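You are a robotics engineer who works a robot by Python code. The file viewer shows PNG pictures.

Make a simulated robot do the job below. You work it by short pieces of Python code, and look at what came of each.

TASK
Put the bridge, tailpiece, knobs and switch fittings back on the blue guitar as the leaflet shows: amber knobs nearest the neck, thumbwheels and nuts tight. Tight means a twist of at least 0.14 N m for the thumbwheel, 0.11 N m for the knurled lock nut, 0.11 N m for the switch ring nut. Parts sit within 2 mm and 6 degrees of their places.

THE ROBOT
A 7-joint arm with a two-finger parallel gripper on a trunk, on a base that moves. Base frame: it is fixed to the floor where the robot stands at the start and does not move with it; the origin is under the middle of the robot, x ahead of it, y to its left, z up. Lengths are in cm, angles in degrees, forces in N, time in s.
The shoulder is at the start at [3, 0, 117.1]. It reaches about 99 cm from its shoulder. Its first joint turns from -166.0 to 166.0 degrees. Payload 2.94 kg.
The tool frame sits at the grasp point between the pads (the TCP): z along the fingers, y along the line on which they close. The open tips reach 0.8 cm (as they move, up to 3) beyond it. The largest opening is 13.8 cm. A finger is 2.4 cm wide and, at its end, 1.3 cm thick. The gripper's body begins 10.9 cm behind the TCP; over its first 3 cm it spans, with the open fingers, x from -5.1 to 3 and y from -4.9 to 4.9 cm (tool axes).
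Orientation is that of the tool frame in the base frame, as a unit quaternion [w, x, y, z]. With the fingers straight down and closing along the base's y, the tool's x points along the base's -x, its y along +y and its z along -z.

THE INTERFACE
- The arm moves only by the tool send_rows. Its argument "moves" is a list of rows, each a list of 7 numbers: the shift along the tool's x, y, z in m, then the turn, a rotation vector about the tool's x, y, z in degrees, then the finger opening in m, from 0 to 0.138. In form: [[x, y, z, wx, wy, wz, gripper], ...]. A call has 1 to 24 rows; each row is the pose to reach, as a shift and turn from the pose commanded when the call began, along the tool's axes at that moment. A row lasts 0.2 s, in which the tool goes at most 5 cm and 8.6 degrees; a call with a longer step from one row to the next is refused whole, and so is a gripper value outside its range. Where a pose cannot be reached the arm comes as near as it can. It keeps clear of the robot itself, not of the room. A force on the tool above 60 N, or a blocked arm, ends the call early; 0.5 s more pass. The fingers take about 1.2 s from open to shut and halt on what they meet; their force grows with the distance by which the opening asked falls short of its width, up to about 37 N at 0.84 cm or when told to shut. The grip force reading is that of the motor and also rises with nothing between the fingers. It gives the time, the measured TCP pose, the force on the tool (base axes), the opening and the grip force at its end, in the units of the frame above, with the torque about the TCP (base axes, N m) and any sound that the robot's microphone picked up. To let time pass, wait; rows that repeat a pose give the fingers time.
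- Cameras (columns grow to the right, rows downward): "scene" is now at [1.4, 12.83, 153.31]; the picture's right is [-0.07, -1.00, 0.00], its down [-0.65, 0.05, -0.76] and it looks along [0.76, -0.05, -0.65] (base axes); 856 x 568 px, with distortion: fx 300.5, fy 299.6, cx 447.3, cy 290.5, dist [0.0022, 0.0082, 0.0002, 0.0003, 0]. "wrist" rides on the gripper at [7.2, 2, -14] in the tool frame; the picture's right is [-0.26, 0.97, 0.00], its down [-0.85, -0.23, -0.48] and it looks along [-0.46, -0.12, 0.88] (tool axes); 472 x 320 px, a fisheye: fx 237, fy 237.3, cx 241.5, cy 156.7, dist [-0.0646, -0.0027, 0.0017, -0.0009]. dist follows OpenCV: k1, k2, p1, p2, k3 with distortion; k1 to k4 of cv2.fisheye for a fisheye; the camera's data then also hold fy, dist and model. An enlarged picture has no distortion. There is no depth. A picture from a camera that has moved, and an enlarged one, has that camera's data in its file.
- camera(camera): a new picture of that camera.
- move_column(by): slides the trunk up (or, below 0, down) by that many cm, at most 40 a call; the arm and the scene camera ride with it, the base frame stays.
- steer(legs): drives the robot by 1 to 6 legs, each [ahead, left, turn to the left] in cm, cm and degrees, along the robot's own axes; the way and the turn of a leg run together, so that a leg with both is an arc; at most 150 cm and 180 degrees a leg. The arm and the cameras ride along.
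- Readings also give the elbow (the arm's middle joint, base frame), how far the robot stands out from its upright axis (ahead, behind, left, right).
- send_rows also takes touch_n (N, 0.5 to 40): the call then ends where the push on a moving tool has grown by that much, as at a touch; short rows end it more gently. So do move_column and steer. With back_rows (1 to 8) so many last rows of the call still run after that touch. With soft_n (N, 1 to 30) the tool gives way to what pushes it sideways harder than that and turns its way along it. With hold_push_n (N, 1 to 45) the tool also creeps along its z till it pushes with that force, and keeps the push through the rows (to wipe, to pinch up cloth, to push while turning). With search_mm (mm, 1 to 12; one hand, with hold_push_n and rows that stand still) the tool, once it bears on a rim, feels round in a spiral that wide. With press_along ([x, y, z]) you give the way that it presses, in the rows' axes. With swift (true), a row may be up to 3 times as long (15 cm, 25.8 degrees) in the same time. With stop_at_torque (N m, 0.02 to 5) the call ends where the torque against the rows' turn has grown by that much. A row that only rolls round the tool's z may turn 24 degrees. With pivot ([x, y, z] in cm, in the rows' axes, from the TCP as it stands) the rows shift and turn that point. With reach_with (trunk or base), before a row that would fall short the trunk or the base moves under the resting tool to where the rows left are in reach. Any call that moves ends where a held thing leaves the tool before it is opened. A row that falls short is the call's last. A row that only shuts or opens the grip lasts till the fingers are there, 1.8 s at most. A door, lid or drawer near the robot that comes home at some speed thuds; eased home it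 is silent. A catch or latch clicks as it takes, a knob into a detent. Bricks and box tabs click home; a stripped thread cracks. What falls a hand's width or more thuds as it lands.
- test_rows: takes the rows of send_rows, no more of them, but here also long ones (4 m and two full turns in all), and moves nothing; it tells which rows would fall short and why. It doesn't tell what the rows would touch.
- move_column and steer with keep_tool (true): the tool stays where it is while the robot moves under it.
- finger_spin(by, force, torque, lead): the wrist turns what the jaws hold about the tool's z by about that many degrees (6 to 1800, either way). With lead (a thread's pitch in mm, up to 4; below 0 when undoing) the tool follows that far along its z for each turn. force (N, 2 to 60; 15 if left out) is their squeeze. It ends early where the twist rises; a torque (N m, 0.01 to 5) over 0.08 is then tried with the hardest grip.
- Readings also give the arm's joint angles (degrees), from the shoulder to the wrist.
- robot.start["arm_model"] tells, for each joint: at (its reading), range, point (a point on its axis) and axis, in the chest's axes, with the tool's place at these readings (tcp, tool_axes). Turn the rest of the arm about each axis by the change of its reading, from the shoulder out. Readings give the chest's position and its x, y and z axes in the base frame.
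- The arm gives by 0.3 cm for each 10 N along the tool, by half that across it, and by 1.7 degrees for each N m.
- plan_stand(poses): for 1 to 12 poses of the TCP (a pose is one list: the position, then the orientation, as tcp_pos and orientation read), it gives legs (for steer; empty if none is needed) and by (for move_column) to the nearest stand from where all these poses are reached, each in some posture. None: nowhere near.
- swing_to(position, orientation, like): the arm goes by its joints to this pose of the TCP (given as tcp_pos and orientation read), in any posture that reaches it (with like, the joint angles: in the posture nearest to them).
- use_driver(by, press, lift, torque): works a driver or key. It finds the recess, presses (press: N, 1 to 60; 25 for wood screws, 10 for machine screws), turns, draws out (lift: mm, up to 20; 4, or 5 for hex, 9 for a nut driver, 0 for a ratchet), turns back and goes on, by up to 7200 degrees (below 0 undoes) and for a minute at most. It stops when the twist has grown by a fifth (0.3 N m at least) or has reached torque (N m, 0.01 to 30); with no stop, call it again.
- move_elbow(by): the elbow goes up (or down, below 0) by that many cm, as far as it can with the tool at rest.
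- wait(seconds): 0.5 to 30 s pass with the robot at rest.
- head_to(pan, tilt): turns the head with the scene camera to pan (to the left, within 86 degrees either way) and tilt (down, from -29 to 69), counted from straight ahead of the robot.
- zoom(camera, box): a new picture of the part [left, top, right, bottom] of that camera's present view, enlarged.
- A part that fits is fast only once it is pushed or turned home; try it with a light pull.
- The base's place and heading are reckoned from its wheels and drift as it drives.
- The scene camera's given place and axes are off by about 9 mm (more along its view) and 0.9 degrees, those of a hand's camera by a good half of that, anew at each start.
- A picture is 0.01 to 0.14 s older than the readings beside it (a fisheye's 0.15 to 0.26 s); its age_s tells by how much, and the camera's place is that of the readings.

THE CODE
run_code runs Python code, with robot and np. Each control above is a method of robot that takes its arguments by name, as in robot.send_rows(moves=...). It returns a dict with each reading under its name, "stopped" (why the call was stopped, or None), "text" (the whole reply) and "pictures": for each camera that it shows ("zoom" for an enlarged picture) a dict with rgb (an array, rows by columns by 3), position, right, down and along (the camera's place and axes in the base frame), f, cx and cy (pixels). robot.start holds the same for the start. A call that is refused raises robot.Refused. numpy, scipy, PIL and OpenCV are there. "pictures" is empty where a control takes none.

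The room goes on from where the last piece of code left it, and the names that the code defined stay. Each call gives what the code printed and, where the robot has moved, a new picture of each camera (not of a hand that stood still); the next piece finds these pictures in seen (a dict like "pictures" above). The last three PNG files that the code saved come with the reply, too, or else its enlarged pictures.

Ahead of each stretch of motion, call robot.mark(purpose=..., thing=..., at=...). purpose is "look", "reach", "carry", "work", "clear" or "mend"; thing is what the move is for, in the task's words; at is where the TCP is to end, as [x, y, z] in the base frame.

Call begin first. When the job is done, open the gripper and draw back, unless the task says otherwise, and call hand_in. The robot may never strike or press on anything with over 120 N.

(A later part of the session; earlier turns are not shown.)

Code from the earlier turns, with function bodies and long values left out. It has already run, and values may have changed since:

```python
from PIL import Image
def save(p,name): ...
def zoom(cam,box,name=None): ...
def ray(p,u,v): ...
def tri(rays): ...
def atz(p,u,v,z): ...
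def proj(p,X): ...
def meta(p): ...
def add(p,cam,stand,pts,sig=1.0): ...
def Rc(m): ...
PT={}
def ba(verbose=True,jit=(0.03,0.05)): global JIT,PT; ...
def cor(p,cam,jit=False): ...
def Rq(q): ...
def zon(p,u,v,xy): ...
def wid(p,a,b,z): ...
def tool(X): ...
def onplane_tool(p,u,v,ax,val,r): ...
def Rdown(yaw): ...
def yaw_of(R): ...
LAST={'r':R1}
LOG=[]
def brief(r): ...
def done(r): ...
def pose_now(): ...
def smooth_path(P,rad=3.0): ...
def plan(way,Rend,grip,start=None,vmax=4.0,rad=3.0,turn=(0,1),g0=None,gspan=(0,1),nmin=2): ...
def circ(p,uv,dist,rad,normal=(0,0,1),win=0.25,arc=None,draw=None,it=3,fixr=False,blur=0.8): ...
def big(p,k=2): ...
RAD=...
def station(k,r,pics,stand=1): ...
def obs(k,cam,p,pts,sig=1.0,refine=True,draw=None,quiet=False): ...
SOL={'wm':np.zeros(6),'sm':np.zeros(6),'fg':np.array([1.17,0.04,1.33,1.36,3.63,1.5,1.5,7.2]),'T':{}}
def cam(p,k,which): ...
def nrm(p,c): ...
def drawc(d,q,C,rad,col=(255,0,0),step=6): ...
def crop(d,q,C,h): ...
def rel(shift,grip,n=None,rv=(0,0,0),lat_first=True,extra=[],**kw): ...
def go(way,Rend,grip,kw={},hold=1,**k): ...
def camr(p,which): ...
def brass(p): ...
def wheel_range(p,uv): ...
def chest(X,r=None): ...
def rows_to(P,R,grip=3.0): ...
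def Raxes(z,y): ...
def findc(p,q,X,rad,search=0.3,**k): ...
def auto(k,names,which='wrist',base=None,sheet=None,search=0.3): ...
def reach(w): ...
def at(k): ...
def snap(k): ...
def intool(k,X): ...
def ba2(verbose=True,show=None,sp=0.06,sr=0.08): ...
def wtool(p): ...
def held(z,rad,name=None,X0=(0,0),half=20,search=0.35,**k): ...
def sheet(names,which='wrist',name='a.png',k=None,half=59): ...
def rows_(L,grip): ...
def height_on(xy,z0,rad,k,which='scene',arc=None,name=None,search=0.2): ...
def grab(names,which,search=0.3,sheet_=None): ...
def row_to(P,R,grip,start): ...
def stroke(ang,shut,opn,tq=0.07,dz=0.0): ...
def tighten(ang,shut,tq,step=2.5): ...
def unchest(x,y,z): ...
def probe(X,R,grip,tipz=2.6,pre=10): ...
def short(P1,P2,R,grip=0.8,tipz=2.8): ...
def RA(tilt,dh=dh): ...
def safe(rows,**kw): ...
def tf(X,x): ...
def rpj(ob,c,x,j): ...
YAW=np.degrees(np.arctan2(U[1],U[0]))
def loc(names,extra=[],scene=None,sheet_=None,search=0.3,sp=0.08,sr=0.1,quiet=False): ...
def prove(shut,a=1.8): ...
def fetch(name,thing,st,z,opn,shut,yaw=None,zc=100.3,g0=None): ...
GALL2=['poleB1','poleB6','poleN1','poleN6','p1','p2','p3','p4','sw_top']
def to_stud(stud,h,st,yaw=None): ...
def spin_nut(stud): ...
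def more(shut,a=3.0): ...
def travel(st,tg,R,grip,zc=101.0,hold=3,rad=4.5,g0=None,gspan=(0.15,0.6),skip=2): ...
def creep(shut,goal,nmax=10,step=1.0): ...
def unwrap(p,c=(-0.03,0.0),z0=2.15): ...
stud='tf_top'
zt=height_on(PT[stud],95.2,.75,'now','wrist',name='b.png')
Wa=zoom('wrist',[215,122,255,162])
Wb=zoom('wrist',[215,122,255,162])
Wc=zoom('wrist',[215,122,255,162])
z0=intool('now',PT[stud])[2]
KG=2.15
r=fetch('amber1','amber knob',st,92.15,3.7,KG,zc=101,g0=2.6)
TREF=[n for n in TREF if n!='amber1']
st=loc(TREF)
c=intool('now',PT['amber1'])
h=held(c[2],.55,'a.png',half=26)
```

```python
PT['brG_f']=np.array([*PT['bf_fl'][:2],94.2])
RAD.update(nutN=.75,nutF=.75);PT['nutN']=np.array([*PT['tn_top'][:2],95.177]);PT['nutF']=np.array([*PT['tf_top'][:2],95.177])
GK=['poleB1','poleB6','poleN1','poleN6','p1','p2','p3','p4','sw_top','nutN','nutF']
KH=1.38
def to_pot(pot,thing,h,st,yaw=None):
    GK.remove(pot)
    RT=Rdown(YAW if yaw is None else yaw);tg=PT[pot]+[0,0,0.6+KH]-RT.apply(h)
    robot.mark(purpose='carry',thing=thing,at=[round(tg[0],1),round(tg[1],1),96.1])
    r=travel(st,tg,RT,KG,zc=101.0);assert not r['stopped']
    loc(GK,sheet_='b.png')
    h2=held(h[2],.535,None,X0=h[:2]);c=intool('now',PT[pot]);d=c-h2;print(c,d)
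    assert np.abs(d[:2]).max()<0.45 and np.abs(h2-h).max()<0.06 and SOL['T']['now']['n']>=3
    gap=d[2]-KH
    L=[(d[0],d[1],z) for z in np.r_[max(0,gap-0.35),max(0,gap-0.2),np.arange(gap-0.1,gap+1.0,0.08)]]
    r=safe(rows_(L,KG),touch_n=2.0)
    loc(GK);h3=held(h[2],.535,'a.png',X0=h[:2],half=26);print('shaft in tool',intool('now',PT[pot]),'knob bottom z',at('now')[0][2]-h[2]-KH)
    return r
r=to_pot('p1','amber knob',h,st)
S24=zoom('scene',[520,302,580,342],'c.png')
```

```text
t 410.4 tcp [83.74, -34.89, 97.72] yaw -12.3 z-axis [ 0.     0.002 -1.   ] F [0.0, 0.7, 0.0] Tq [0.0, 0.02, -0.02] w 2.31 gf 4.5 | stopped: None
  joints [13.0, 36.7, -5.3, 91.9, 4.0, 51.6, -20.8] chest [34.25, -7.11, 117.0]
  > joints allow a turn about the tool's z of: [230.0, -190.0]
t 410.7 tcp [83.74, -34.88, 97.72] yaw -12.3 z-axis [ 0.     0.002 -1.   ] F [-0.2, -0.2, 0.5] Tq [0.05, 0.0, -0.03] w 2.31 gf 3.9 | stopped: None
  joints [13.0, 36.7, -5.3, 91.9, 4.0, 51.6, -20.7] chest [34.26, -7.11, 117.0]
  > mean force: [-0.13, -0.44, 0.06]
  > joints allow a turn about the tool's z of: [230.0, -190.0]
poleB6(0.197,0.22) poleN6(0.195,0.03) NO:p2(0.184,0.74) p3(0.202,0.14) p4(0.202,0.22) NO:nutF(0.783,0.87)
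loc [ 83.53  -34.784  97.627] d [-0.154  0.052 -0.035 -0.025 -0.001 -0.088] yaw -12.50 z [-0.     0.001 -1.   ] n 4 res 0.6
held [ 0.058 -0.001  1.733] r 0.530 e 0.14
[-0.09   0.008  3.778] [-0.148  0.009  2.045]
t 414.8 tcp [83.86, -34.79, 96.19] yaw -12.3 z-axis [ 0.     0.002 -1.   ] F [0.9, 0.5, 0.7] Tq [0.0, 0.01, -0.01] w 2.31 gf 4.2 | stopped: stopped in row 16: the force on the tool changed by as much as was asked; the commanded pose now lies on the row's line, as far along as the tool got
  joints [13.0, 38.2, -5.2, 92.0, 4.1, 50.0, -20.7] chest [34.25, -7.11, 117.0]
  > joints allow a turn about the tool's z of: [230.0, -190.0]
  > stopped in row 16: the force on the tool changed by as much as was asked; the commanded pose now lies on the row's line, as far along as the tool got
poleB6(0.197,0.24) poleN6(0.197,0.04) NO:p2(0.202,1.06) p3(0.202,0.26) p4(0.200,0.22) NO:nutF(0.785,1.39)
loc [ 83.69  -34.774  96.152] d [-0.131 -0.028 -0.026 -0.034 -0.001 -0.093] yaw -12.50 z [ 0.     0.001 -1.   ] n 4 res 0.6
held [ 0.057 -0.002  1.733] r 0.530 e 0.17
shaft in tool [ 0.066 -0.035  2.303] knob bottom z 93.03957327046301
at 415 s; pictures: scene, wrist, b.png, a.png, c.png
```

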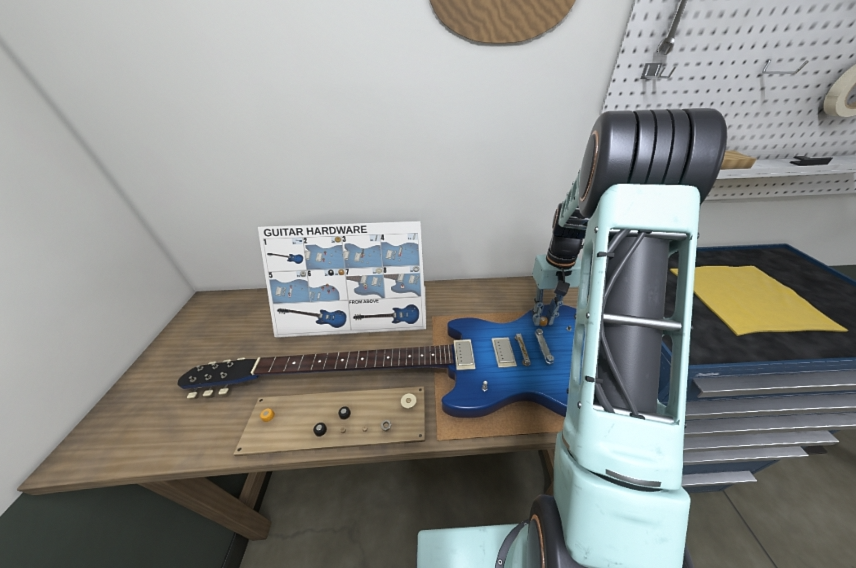

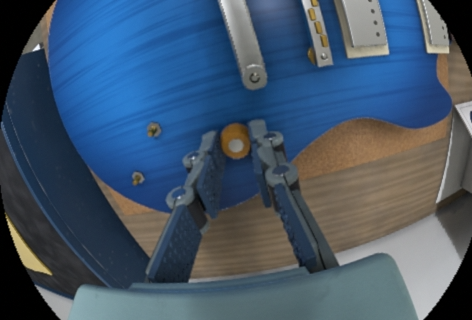

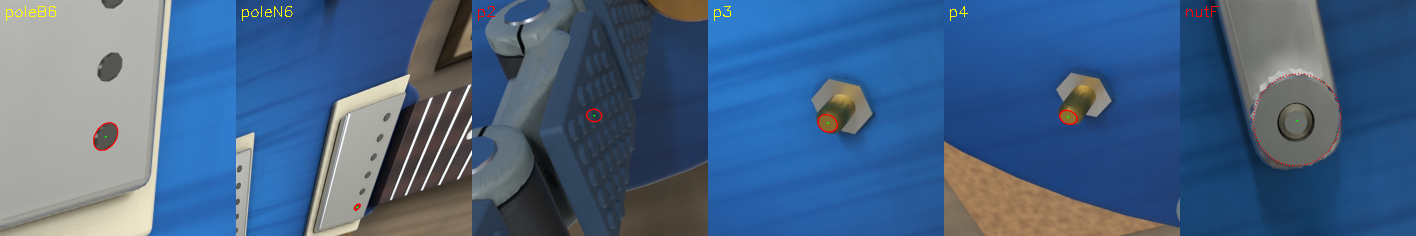

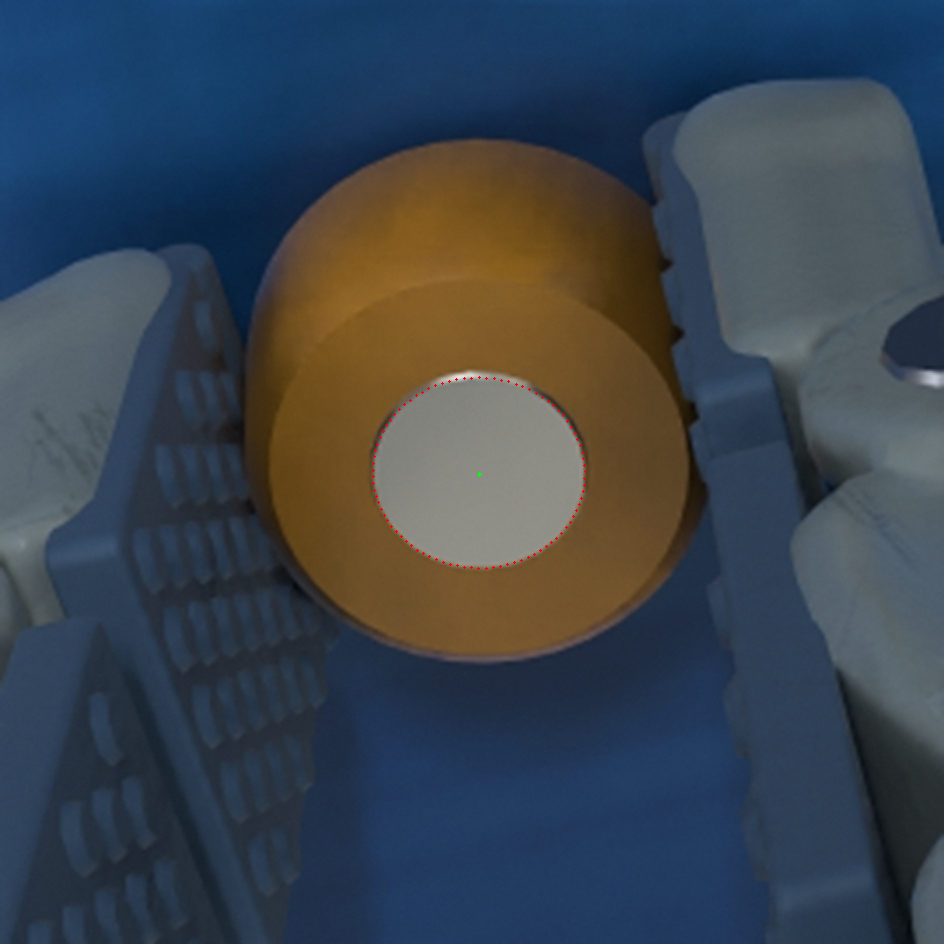

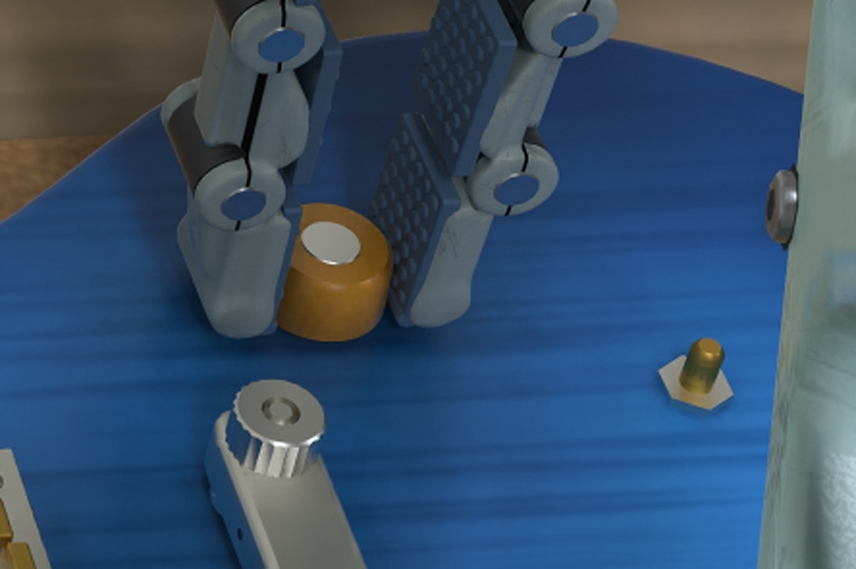

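```python
robot.mark(purpose='work',thing='amber knob',at=LAST['r']['tcp_pos'])
r=done(robot.send_rows(moves=rows_([(0,0,z) for z in (0,0.12,0.25,0.38,0.5,0.62,0.72,0.72,0.72)],1.3)))
RAD.update(nutF=.335,nutN=.335)
loc(GK);h3=held(h[2],.535,'a.png',X0=h[:2],half=26);print('shaft in tool',intool('now',PT['p1']))
height_on(PT['p1'],94.35,.535,'now','wrist')
```

```text
t 416.9 tcp [83.9, -34.89, 96.08] yaw -12.3 z-axis [ 0.002 -0.    -1.   ] F [-2.9, -0.5, 13.5] Tq [0.02, 0.1, 0.07] w 2.31 gf 33.3 | stopped: None
  joints [13.0, 38.5, -5.1, 91.9, 4.1, 49.8, -20.7] chest [34.19, -7.09, 117.05]
  > mean force: [-2.11, -0.82, 13.58]
  > joints allow a turn about the tool's z of: [230.0, -190.0]
  > heard: snap
poleB6(0.197,0.24) poleN6(0.197,0.04) NO:p2(0.203,1.17) p3(0.203,0.26) p4(0.200,0.22) nutF(0.334,0.16)
loc [ 83.669 -34.791  96.032] d [-0.2    0.097 -0.039 -0.004  0.011 -0.086] yaw -12.47 z [ 0.001 -0.001 -1.   ] n 5 res 0.4
held [ 0.051 -0.003  1.733] r 0.530 e 0.15
shaft in tool [ 0.051 -0.009  2.183]
wrist top z (np.float64(94.293), np.float64(0.006)) r 0.528 e 0.14
at 417 s; pictures: scene, wrist, a.png
```

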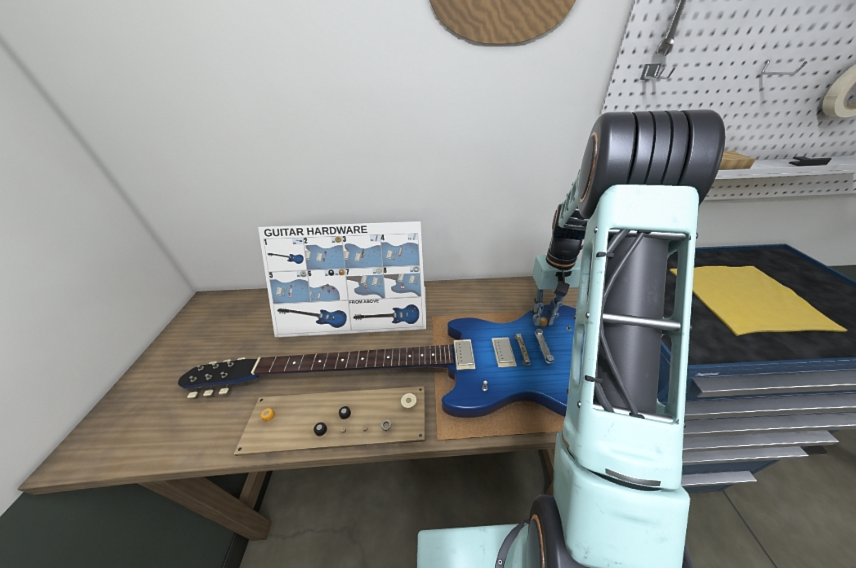

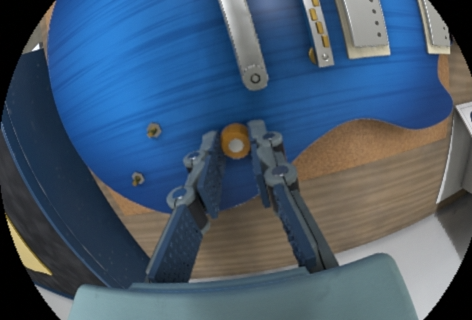

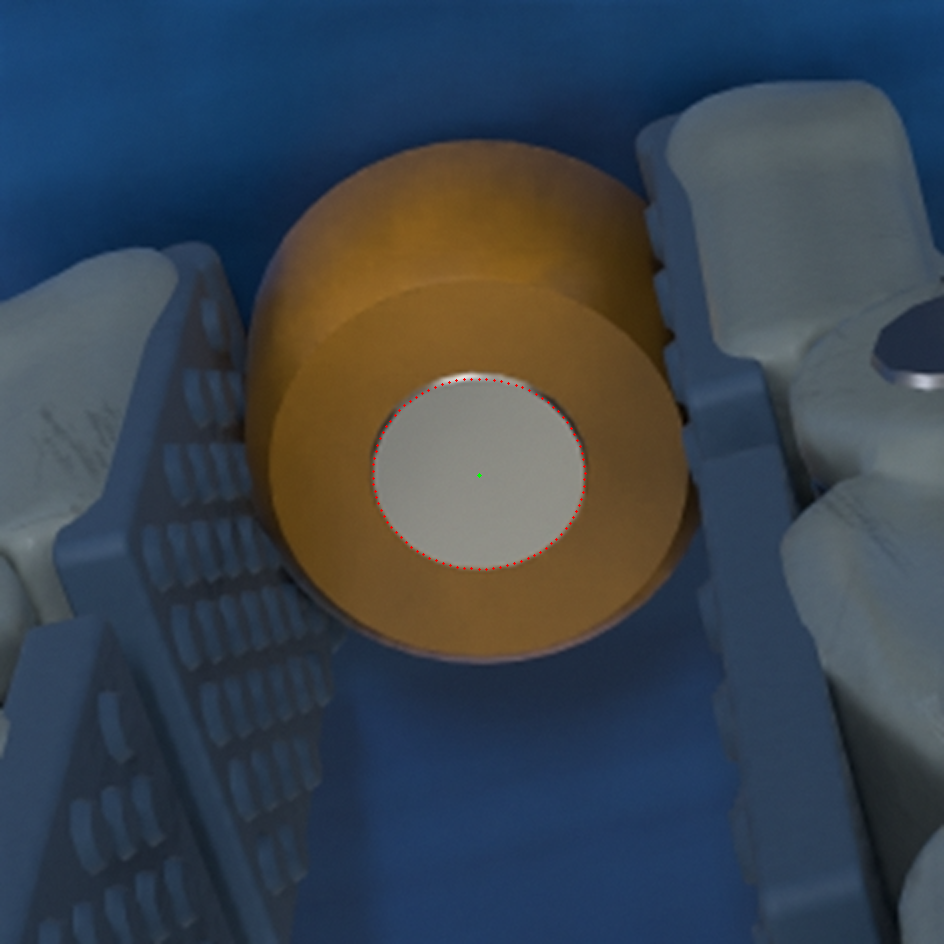

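```python
robot.mark(purpose='work', thing='amber knob', at=[83.67,-34.79,96.1])
r=robot.send_rows(moves=rows_([(0,0,z) for z in (-.2,-.4,-.55,-.66,-.7,-.7,-.7)],1.3))
done(r)
print(r['text'])
```

```text
t 418.4 tcp [83.9, -34.89, 96.08] yaw -12.3 z-axis [ 0.002  0.002 -1.   ] F [-1.2, -3.5, -0.3] Tq [0.04, -0.03, 0.03] w 2.31 gf 33.8 | stopped: None
  joints [13.1, 38.2, -5.1, 92.2, 4.1, 49.7, -20.8] chest [34.35, -7.2, 117.0]
  > mean force: [-0.32, -2.52, -0.18]
  > joints allow a turn about the tool's z of: [230.0, -190.0]
time_s: 418.4
tcp_pos: [83.9, -34.89, 96.08]
orientation: [0.001, 0.107, 0.994, 0.001]
wrist_force: [-1.2, -3.5, -0.3]
mean force: [-0.32, -2.52, -0.18]
ft_torque: [0.04, -0.03, 0.03]
grip_width: 2.31
grip_force: 33.8
joint angles: [13.1, 38.2, -5.1, 92.2, 4.1, 49.7, -20.8]
elbow: [59.62, -19.35, 143.14]
joints allow a turn about the tool's z of: [230.0, -190.0]
trunk travel left (down, up): [-39.1, 6.3]
robot x, y, heading: [34.62, -6.86, -13.7]
stands out: [59.7, 28.3, 28.3, 28.3]
chest position: [34.35, -7.2, 117.0]
chest axes: [[0.9727, -0.2319, 0.0], [0.2319, 0.9727, 0.0003], [-0.0001, -0.0003, 1.0]]
head pan, tilt: [-4.1, 40.7]
at 418 s; pictures: scene, wrist
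```

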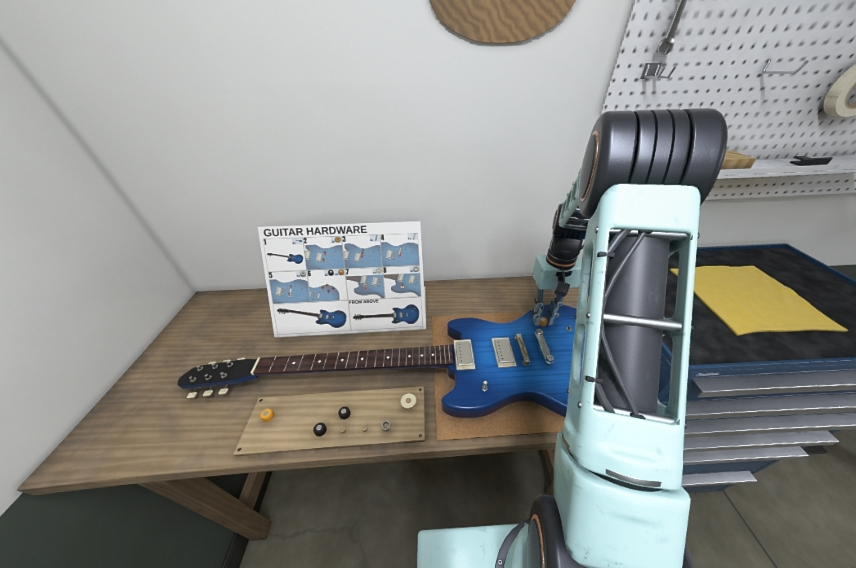

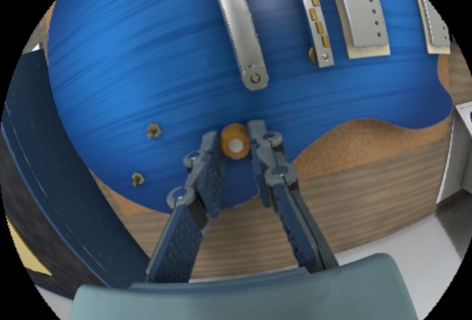

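```python
r=done(robot.send_rows(moves=rows_([(0,0,z) for z in (-.08,-.15,-.15,-.15,-.15)],1.3)))
print(r.keys())
mf=r.get('mean force') or r.get('mean_force');print(mf)
```

```text
t 419.5 tcp [83.9, -34.89, 96.08] yaw -12.3 z-axis [ 0.     0.004 -1.   ] F [-0.3, -2.3, -3.9] Tq [0.04, -0.1, 0.06] w 2.31 gf 33.8 | stopped: None
  joints [13.2, 38.2, -5.0, 92.2, 4.2, 49.8, -20.9] chest [34.38, -7.22, 116.99]
  > mean force: [-0.34, -2.93, -3.93]
  > joints allow a turn about the tool's z of: [230.0, -190.0]
dict_keys(['stopped', 'text', 'time_s', 'tcp_pos', 'orientation', 'wrist_force', 'mean force', 'ft_torque', 'grip_width', 'grip_force', 'joint angles', 'elbow', "joints allow a turn about the tool's z of", 'trunk travel left (down, up)', 'robot x, y, heading', 'stands out', 'chest position', 'chest axes', 'head pan, tilt', 'pictures'])
[-0.34, -2.93, -3.93]
at 420 s; pictures: scene, wrist
```

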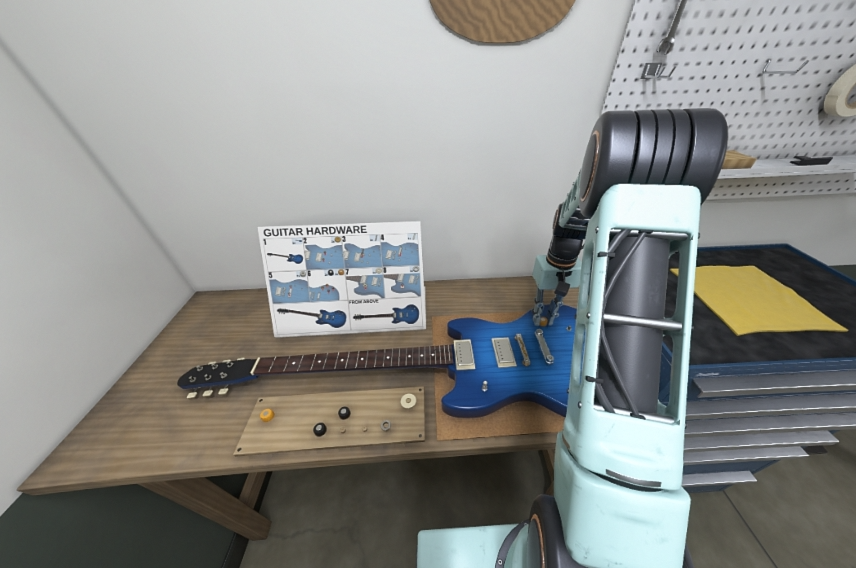

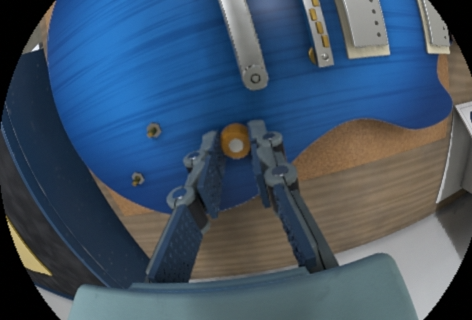

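```python
robot.mark(purpose='clear', thing='amber knob', at=[83.9,-34.9,96.1])
r=done(robot.send_rows(moves=rows_([(0,0,.14)],1.3)+rows_([(0,0,.14)]*2,3.7)))
st=loc(GK)
print(height_on(PT['p1'],94.29,.54,'now','wrist'))
for k in ['p1','p2','p3','p4','amber2','black1','black2','plate','ring','sw_top']: print(k,PT[k],RAD.get(k))
tg=np.r_[PT['amber2'][:2],92.15]
print(len(plan([[st[0][0],st[0][1],101],[tg[0],tg[1],101],tg],None,3.7,start=st,rad=4.5,vmax=4.8)))
```

```text
t 420.5 tcp [83.85, -34.93, 96.09] yaw -12.5 z-axis [-0.001 -0.006 -1.   ] F [-0.9, -0.4, 0.5] Tq [-0.04, 0.02, -0.01] w 3.7 gf 0.0 | stopped: None
  joints [12.7, 38.1, -5.3, 92.3, 3.9, 49.6, -20.3] chest [34.35, -7.17, 117.0]
  > mean force: [0.17, 0.27, 0.33]
  > joints allow a turn about the tool's z of: [230.0, -190.0]
poleB6(0.198,0.24) poleN6(0.197,0.05) NO:p2(0.178,1.09) p3(0.203,0.15) p4(0.202,0.23) nutF(0.336,0.16)
loc [ 83.715 -34.622  96.036] d [-0.154  0.236 -0.082  0.049  0.007 -0.028] yaw -12.70 z [-0.001 -0.005 -1.   ] n 5 res 0.4
wrist top z (np.float64(94.264), np.float64(0.004)) r 0.541 e 0.43
94.264
p1 [ 83.619 -34.792  93.849] 0.19
p2 [ 86.698 -39.367  93.851] 0.19
p3 [ 79.695 -40.477  93.849] 0.19
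p4 [ 82.769 -45.059  93.846] 0.19
amber2 [79.215 33.908 90.301] 0.55
black1 [74.9   17.928 90.298] 0.55
black2 [72.684 22.939 90.304] 0.55
plate [73.459  4.021 89.989] 0.636
ring [69.177  9.581 90.439] 0.636
sw_top [ 69.864 -12.571  95.397] 0.19
25
at 420 s; pictures: scene, wrist, 1222_zoom.png, 1223_zoom.png, 1225_zoom.png
```

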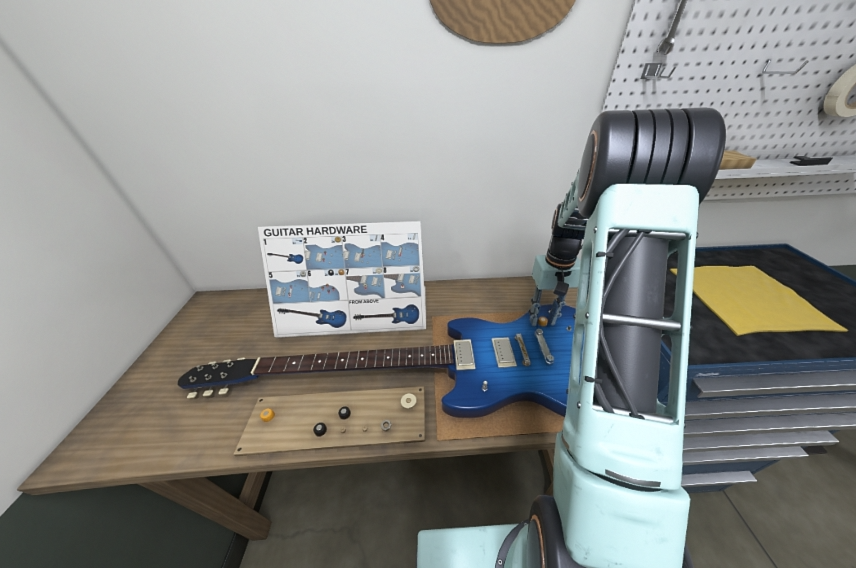

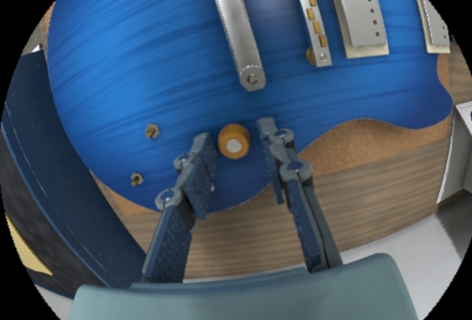

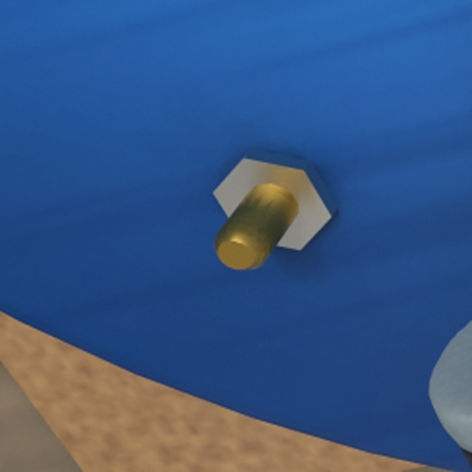

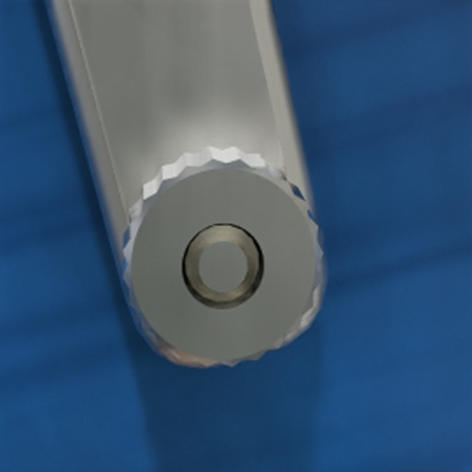

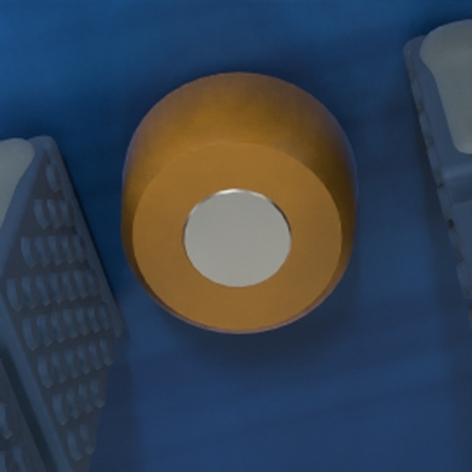

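```python
a=zoom('scene',[300,266,346,304]);Image.fromarray(a['rgb']).save('a.png')
b=zoom('scene',[342,264,424,302]);Image.fromarray(b['rgb']).save('b.png')
c=zoom('scene',[380,298,426,330]);Image.fromarray(c['rgb']).save('c.png')
```

```text
at 420 s; pictures: a.png, b.png, c.png
```

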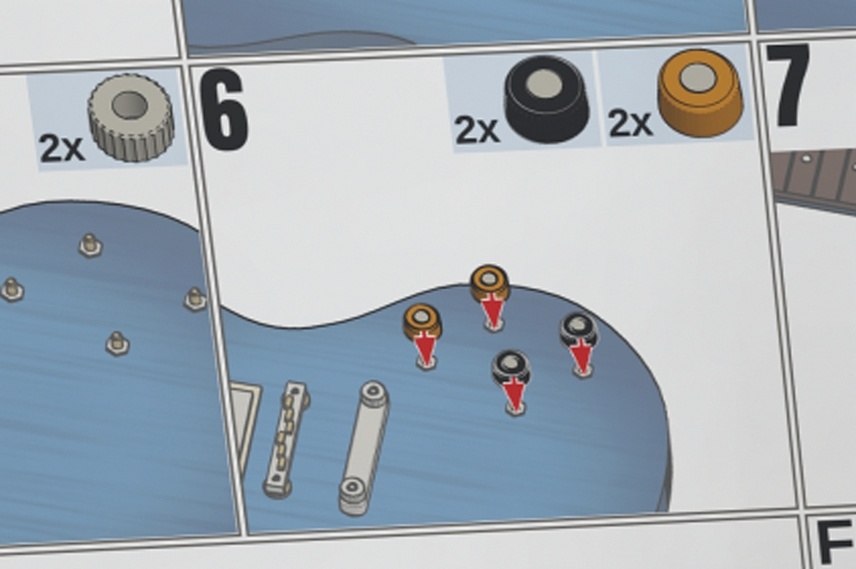

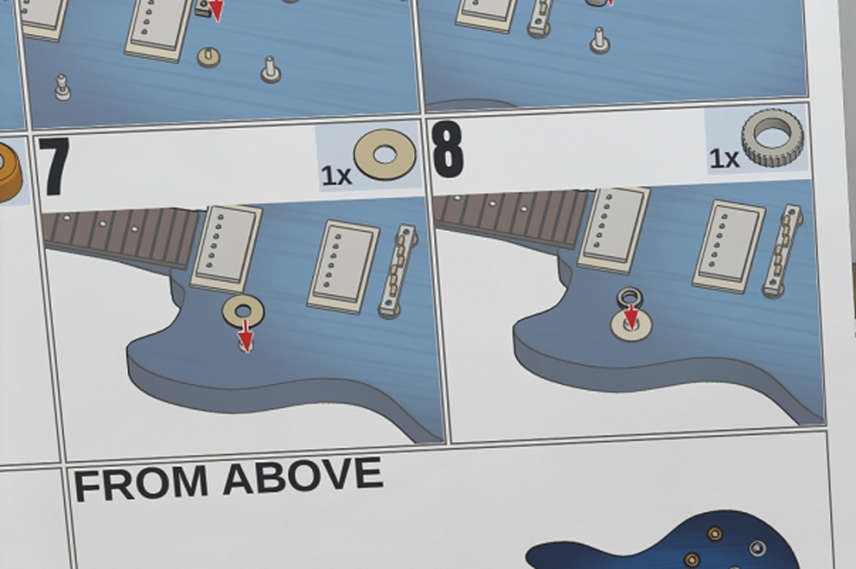

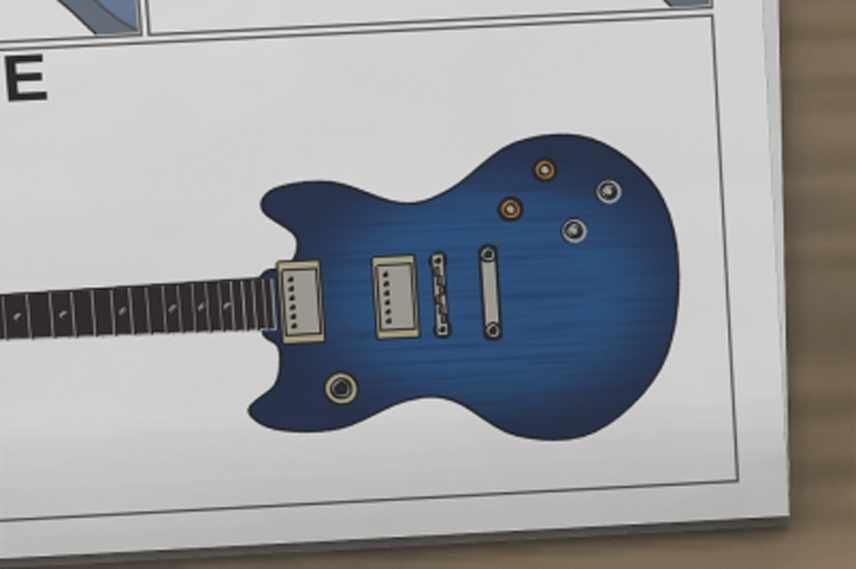

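```python
PT['k1']=np.r_[PT['p1'][:2],94.28];RAD['k1']=0.54;GK.append('k1')
sc=camr(robot.camera(camera='scene')['pictures']['scene'],'scene')
print('leaflet foot',atz(sc,274,336,88.0),atz(sc,426,328,88.0))
plan0=plan
def plan(way,Rend,grip,start=None,vmax=4.0,rad=3.0,turn=(0,1),g0=None,gspan=(0,1),nmin=2):
    rows=plan0(way,Rend,grip,start=start,vmax=vmax,rad=rad,turn=turn,g0=g0,gspan=gspan,nmin=nmin)
    if len(rows)<=24 or Rend is not None: return rows
    p0,R0=start;pts,s=smooth_path([p0]+list(way),rad);L=s[-1];n=24
    t=(np.arange(n)+.5)/n;v=t*(1-t)
    for k in np.linspace(1,3,200):
        w=np.minimum(v/v.sum()*L*k,vmax)
        if w.sum()>=L: break
    f=np.cumsum(w)/w.sum()
    X=np.array([np.interp(f*L,s,pts[:,k]) for k in range(3)]).T
    g=np.full(n,grip,float) if g0 is None else g0+(grip-g0)*np.clip((f-gspan[0])/(gspan[1]-gspan[0]),0,1)
    return np.c_[R0.inv().apply(X-p0)/100,np.zeros((n,3)),g/100]
rw=plan([[st[0][0],st[0][1],101],[tg[0],tg[1],101],tg],None,3.7,start=st,rad=4.5,vmax=4.8)
print((st[0]+st[1].apply(rw[:,:3]*100)).round(1))
assert atz(sc,426,328,88.0)[0]>92
r=fetch('amber2','amber knob',st,92.15,3.7,KG,zc=101)
TREF.remove('amber2')
st=loc(TREF,sheet_='b.png'); c=intool('now',PT['amber2']); print(c); h=held(c[2],.55,'a.png',half=26)
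```

```text
leaflet foot [104.652  36.236  88.   ] [95.326 -5.194 88.   ]
[[ 83.7 -34.6  96.4]
 [ 83.7 -34.6  97.6]
 [ 83.7 -34.4  99.5]
 [ 83.6 -32.4 100.8]
 [ 83.4 -29.4 101. ]
 [ 83.1 -25.8 101. ]
 [ 82.9 -21.9 101. ]
 [ 82.6 -17.6 101. ]
 [ 82.3 -13.  101. ]
 [ 82.   -8.2 101. ]
 [ 81.7  -3.4 101. ]
 [ 81.4   1.4 101. ]
 [ 81.    6.1 101. ]
 [ 80.7  10.9 101. ]
 [ 80.4  15.7 101. ]
 [ 80.1  20.3 101. ]
 [ 79.8  24.6 101. ]
 [ 79.6  28.5 101. ]
 [ 79.3  32.  100.5]
 [ 79.2  33.7  98.1]
 [ 79.2  33.9  95.6]
 [ 79.2  33.9  93.7]
 [ 79.2  33.9  92.6]
 [ 79.2  33.9  92.2]]
t 425.6 tcp [79.36, 33.75, 92.26] yaw -12.6 z-axis [ 0.004  0.004 -1.   ] F [0.4, 0.0, 0.7] Tq [0.03, 0.0, -0.01] w 3.7 gf 0.0 | stopped: None
  joints [-54.9, 48.6, 5.1, 79.3, -4.9, 52.0, 60.5] chest [34.36, -7.17, 117.0]
  > joints allow a turn about the tool's z of: [150.0, -260.0]
t 425.9 tcp [79.32, 33.78, 92.28] yaw -12.6 z-axis [ 0.004  0.004 -1.   ] F [-0.2, 0.4, -0.6] Tq [0.0, -0.01, -0.02] w 3.7 gf 0.1 | stopped: None
  joints [-54.9, 48.6, 5.1, 79.4, -4.9, 52.0, 60.5] chest [34.36, -7.17, 117.0]
  > mean force: [0.11, 0.04, 0.51]
  > joints allow a turn about the tool's z of: [150.0, -260.0]
t 426.9 tcp [79.32, 33.78, 92.29] yaw -12.6 z-axis [ 0.004  0.004 -1.   ] F [0.0, 0.6, -0.1] Tq [-0.03, -0.02, 0.02] w 2.35 gf 7.0 | stopped: None
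  joints [-54.9, 48.6, 5.1, 79.4, -4.9, 52.0, 60.5] chest [34.36, -7.17, 117.0]
  > mean force: [-0.13, -0.04, 0.2]
  > joints allow a turn about the tool's z of: [150.0, -260.0]
scrNR(0.367,0.20) scrFR(0.365,0.36) NO:scrFL(0.362,1.07) ring(0.634,0.05) plate(0.631,0.09) black1(0.550,0.19) black2(0.548,0.12)
loc [79.15  33.703 92.425] d [-0.162 -0.111  0.085 -0.022  0.008 -0.018] yaw -12.77 z [ 0.003  0.002 -1.   ] n 6 res 0.3
[-0.013  0.207  2.125]
held [-0.033 -0.002  2.125] r 0.529 e 0.14
at 427 s; pictures: scene, wrist, b.png, a.png
```

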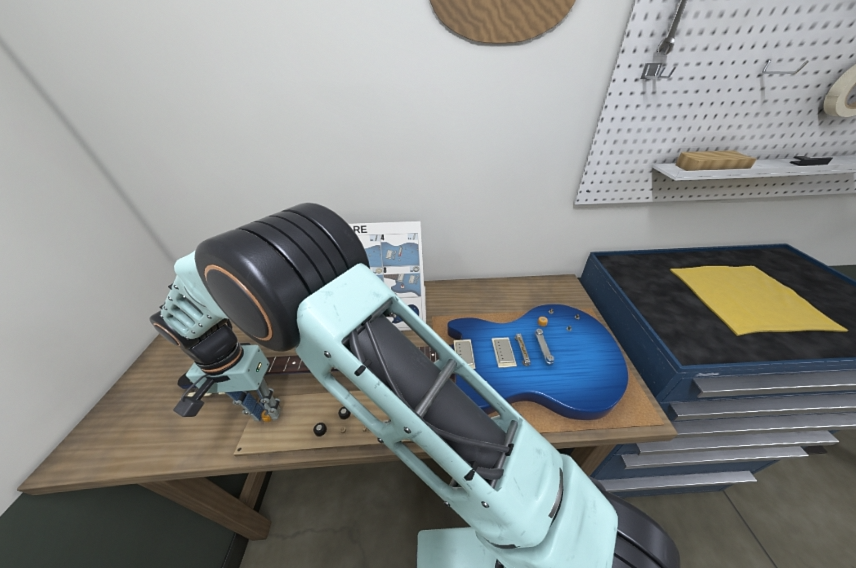

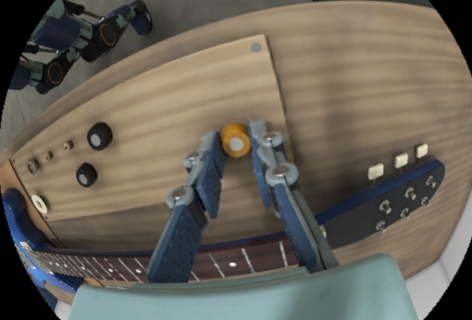

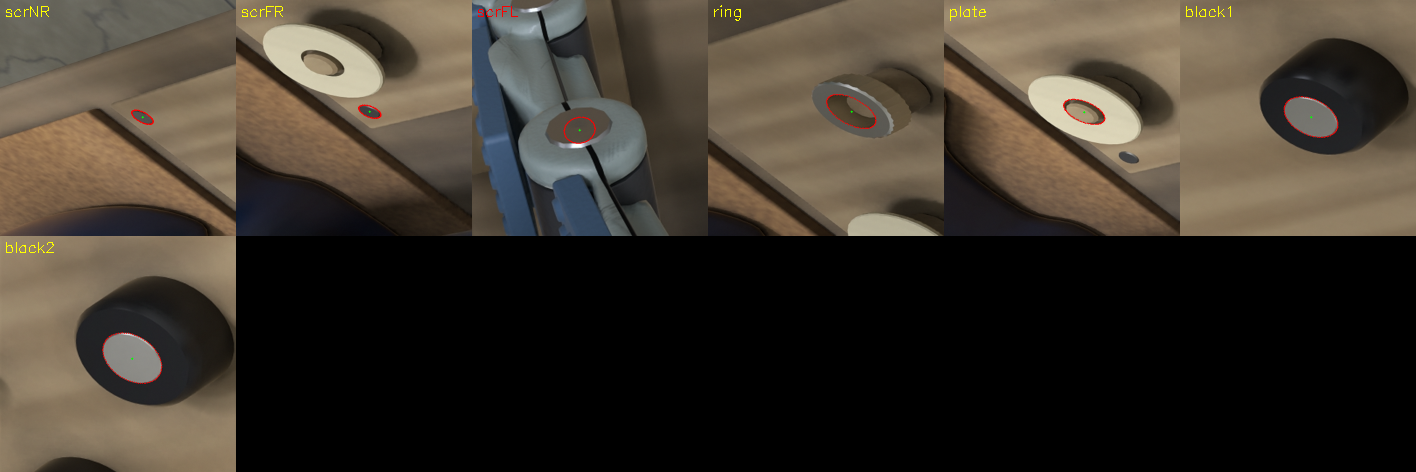

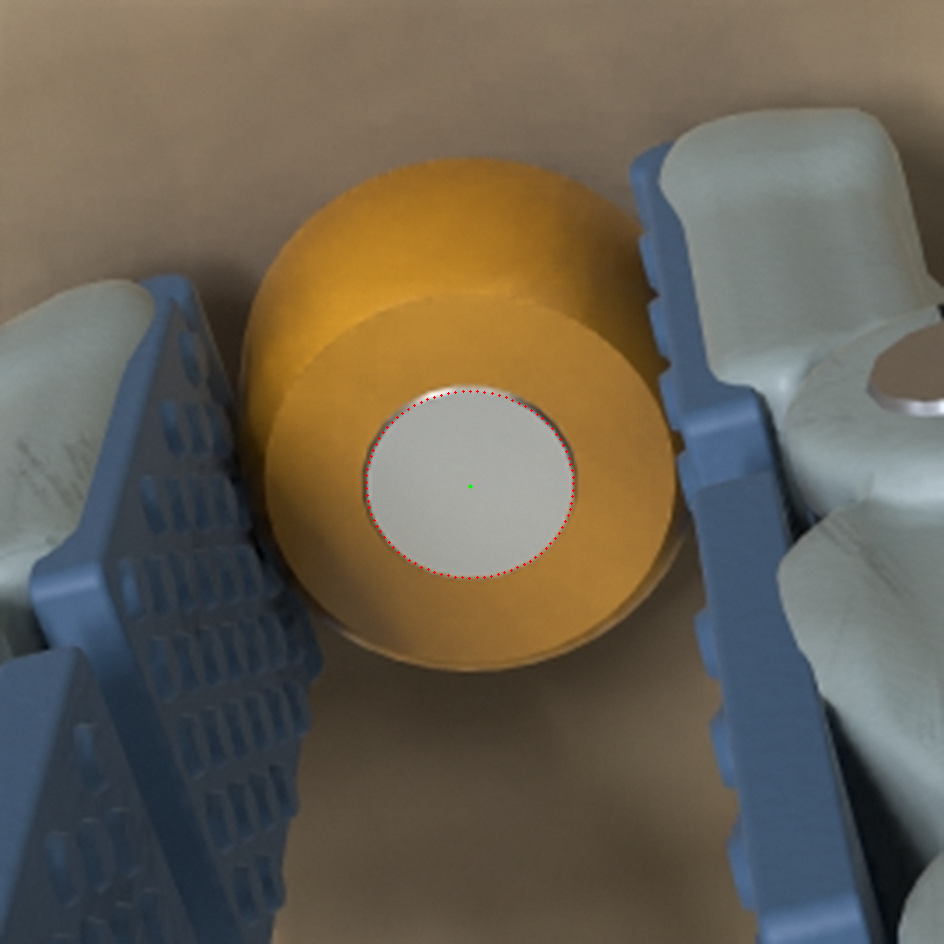

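```python
for l in LOG[-14:]: print(l['time_s'],l['tcp_pos'],l['grip_width'],l['grip_force'],l['wrist_force'],l['stopped'])
print(KH)
s=zoom('scene',[250,398,290,428]);Image.fromarray(s['rgb']).save('a.png')
```

```text
399.3 [79.97, -31.3, 97.42] 1.56 37.0 [-0.4, 0.0, 0.1] None
399.9 [79.98, -31.3, 97.42] 2.65 0.1 [-0.1, 0.1, 0.0] None
404.4 [77.87, 22.39, 92.09] 3.47 0.0 [0.8, -0.8, -0.5] None
405.6 [77.86, 22.38, 92.09] 2.31 4.5 [0.3, -0.2, -1.7] None
410.4 [83.74, -34.89, 97.72] 2.31 4.5 [0.0, 0.7, 0.0] None
410.7 [83.74, -34.88, 97.72] 2.31 3.9 [-0.2, -0.2, 0.5] None
414.8 [83.86, -34.79, 96.19] 2.31 4.2 [0.9, 0.5, 0.7] stopped in row 16: the force on the tool changed by as much as was asked; the commanded pose now lies on the row's line, as far along as the tool got
416.9 [83.9, -34.89, 96.08] 2.31 33.3 [-2.9, -0.5, 13.5] None
418.4 [83.9, -34.89, 96.08] 2.31 33.8 [-1.2, -3.5, -0.3] None
419.5 [83.9, -34.89, 96.08] 2.31 33.8 [-0.3, -2.3, -3.9] None
420.5 [83.85, -34.93, 96.09] 3.7 0.0 [-0.9, -0.4, 0.5] None
425.6 [79.36, 33.75, 92.26] 3.7 0.0 [0.4, 0.0, 0.7] None
425.9 [79.32, 33.78, 92.28] 3.7 0.1 [-0.2, 0.4, -0.6] None
426.9 [79.32, 33.78, 92.29] 2.35 7.0 [0.0, 0.6, -0.1] None
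1.38
at 427 s; pictures: a.png
```

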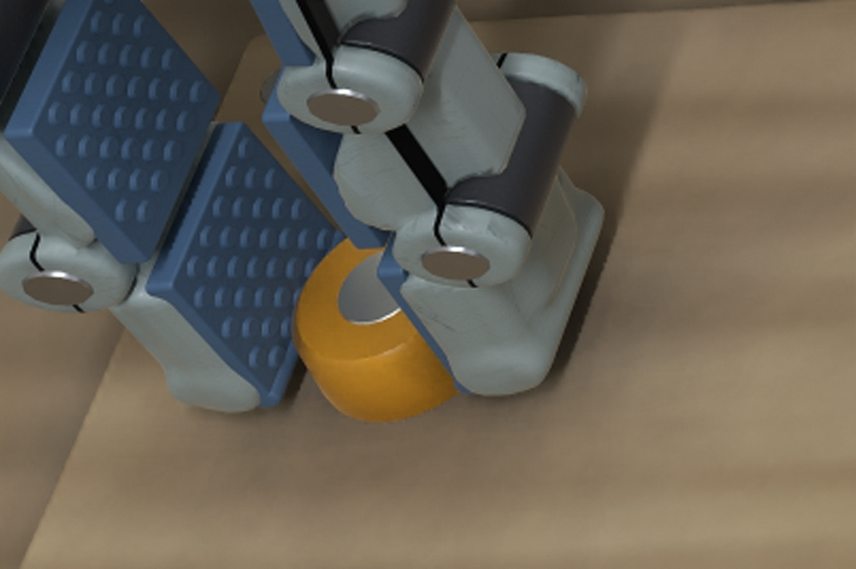

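```python
r=to_pot('p2','amber knob',h,st)
```

```text
t 432.1 tcp [87.23, -39.43, 97.86] yaw -12.6 z-axis [ 0.002 -0.    -1.   ] F [0.0, 0.4, -0.2] Tq [0.01, -0.04, -0.01] w 2.35 gf 7.5 | stopped: None
  joints [16.7, 44.0, -3.5, 77.7, 2.9, 58.3, -21.6] chest [34.36, -7.18, 117.0]
  > joints allow a turn about the tool's z of: [220.0, -180.0]
t 432.3 tcp [87.23, -39.42, 97.89] yaw -12.6 z-axis [ 0.004 -0.002 -1.   ] F [0.8, 0.7, 0.5] Tq [-0.02, 0.01, 0.01] w 2.35 gf 6.8 | stopped: None
  joints [16.7, 44.0, -3.5, 77.8, 2.8, 58.3, -21.6] chest [34.35, -7.17, 117.0]
  > mean force: [-0.03, 0.81, -0.02]
  > joints allow a turn about the tool's z of: [220.0, -180.0]
p3(0.200,0.13) p4(0.202,0.24) k1(0.542,0.29)
loc [ 86.992 -39.303  97.882] d [-0.219  0.092  0.002  0.023  0.019 -0.009] yaw -12.73 z [ 0.001 -0.002 -1.   ] n 3 res 0.4
held [-0.031 -0.002  2.125] r 0.529 e 0.14
[ 0.279 -0.12   4.031] [ 0.31  -0.118  1.906]
t 435.0 tcp [86.77, -39.48, 96.91] yaw -12.6 z-axis [ 0.004 -0.002 -1.   ] F [-0.1, -0.3, 0.3] Tq [-0.02, 0.05, 0.02] w 2.35 gf 7.5 | stopped: stopped in row 11: the force on the tool changed by as much as was asked; the commanded pose now lies on the row's line, as far along as the tool got
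  joints [16.9, 44.2, -3.5, 79.0, 2.9, 56.8, -21.8] chest [34.36, -7.18, 117.0]
  > joints allow a turn about the tool's z of: [220.0, -180.0]
  > stopped in row 11: the force on the tool changed by as much as was asked; the commanded pose now lies on the row's line, as far along as the tool got
p3(0.200,0.14) p4(0.202,0.14) k1(0.543,0.29)
loc [ 86.628 -39.336  96.973] d [-0.125  0.113  0.043  0.012  0.016 -0.03 ] yaw -12.72 z [ 0.002 -0.002 -1.   ] n 3 res 0.3
held [-0.021 -0.004  2.125] r 0.532 e 0.26
shaft in tool [-0.068 -0.012  3.122] knob bottom z 93.46846857584498
at 435 s; pictures: scene, wrist, b.png, a.png
```

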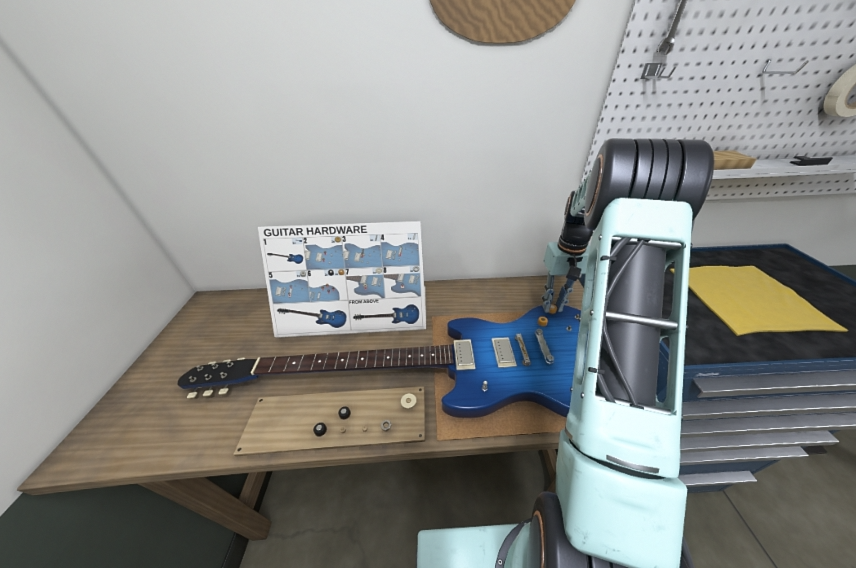

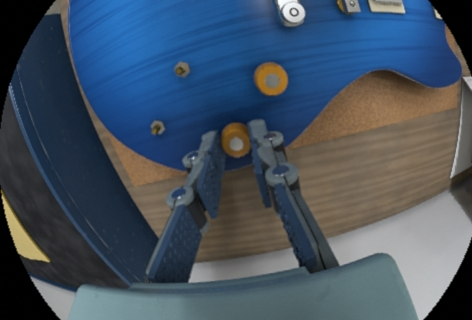

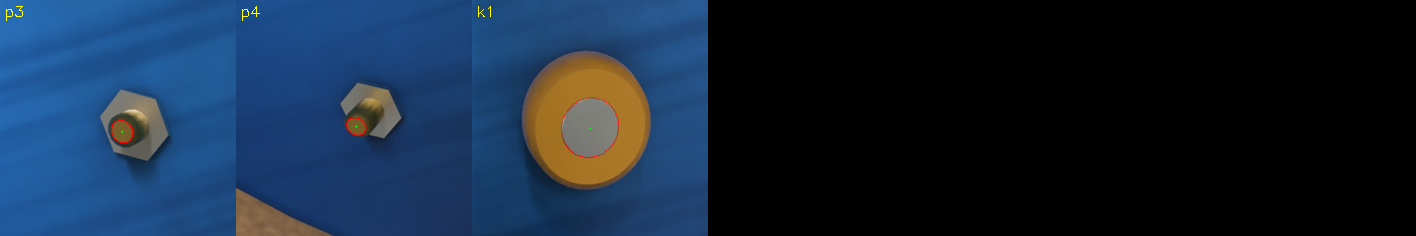

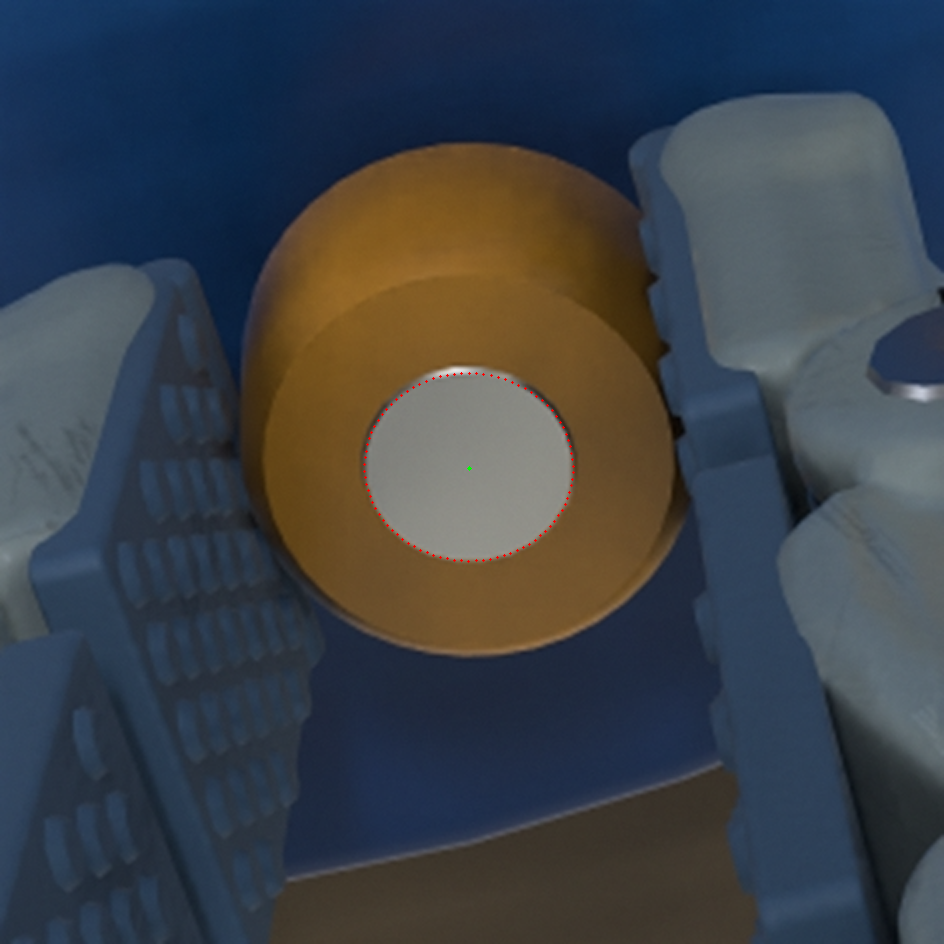

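```python
robot.mark(purpose='work', thing='amber knob', at=[86.7,-39.4,96.4])
r=done(robot.send_rows(moves=rows_([(-.03,0,z) for z in (.1,.22,.34)],KG)+rows_([(-.03,0,z) for z in (.43,.55,.68,.81,.93,1.05,1.15,1.15,1.15)],1.3)))
loc(GK);height_on(PT['p2'],94.29,.54,'now','wrist',name='a.png')
```

```text
t 437.6 tcp [86.79, -39.47, 96.54] yaw -12.5 z-axis [ 0.006 -0.003 -1.   ] F [0.1, -1.6, 9.0] Tq [0.03, 0.05, -0.02] w 2.35 gf 34.1 | stopped: None
  joints [16.9, 44.8, -3.4, 79.1, 2.9, 55.9, -21.7] chest [34.34, -7.04, 117.02]
  > mean force: [0.12, -2.01, 9.85]
  > joints allow a turn about the tool's z of: [220.0, -180.0]
  > heard: snap
p3(0.200,0.14) p4(0.202,0.16) k1(0.544,0.30)
loc [ 86.66  -39.349  96.408] d [-0.181  0.046 -0.055  0.019  0.    -0.108] yaw -12.77 z [ 0.004 -0.003 -1.   ] n 3 res 0.4
wrist top z (np.float64(94.287), np.float64(0.001)) r 0.531 e 0.16
at 438 s; pictures: scene, wrist, a.png
```

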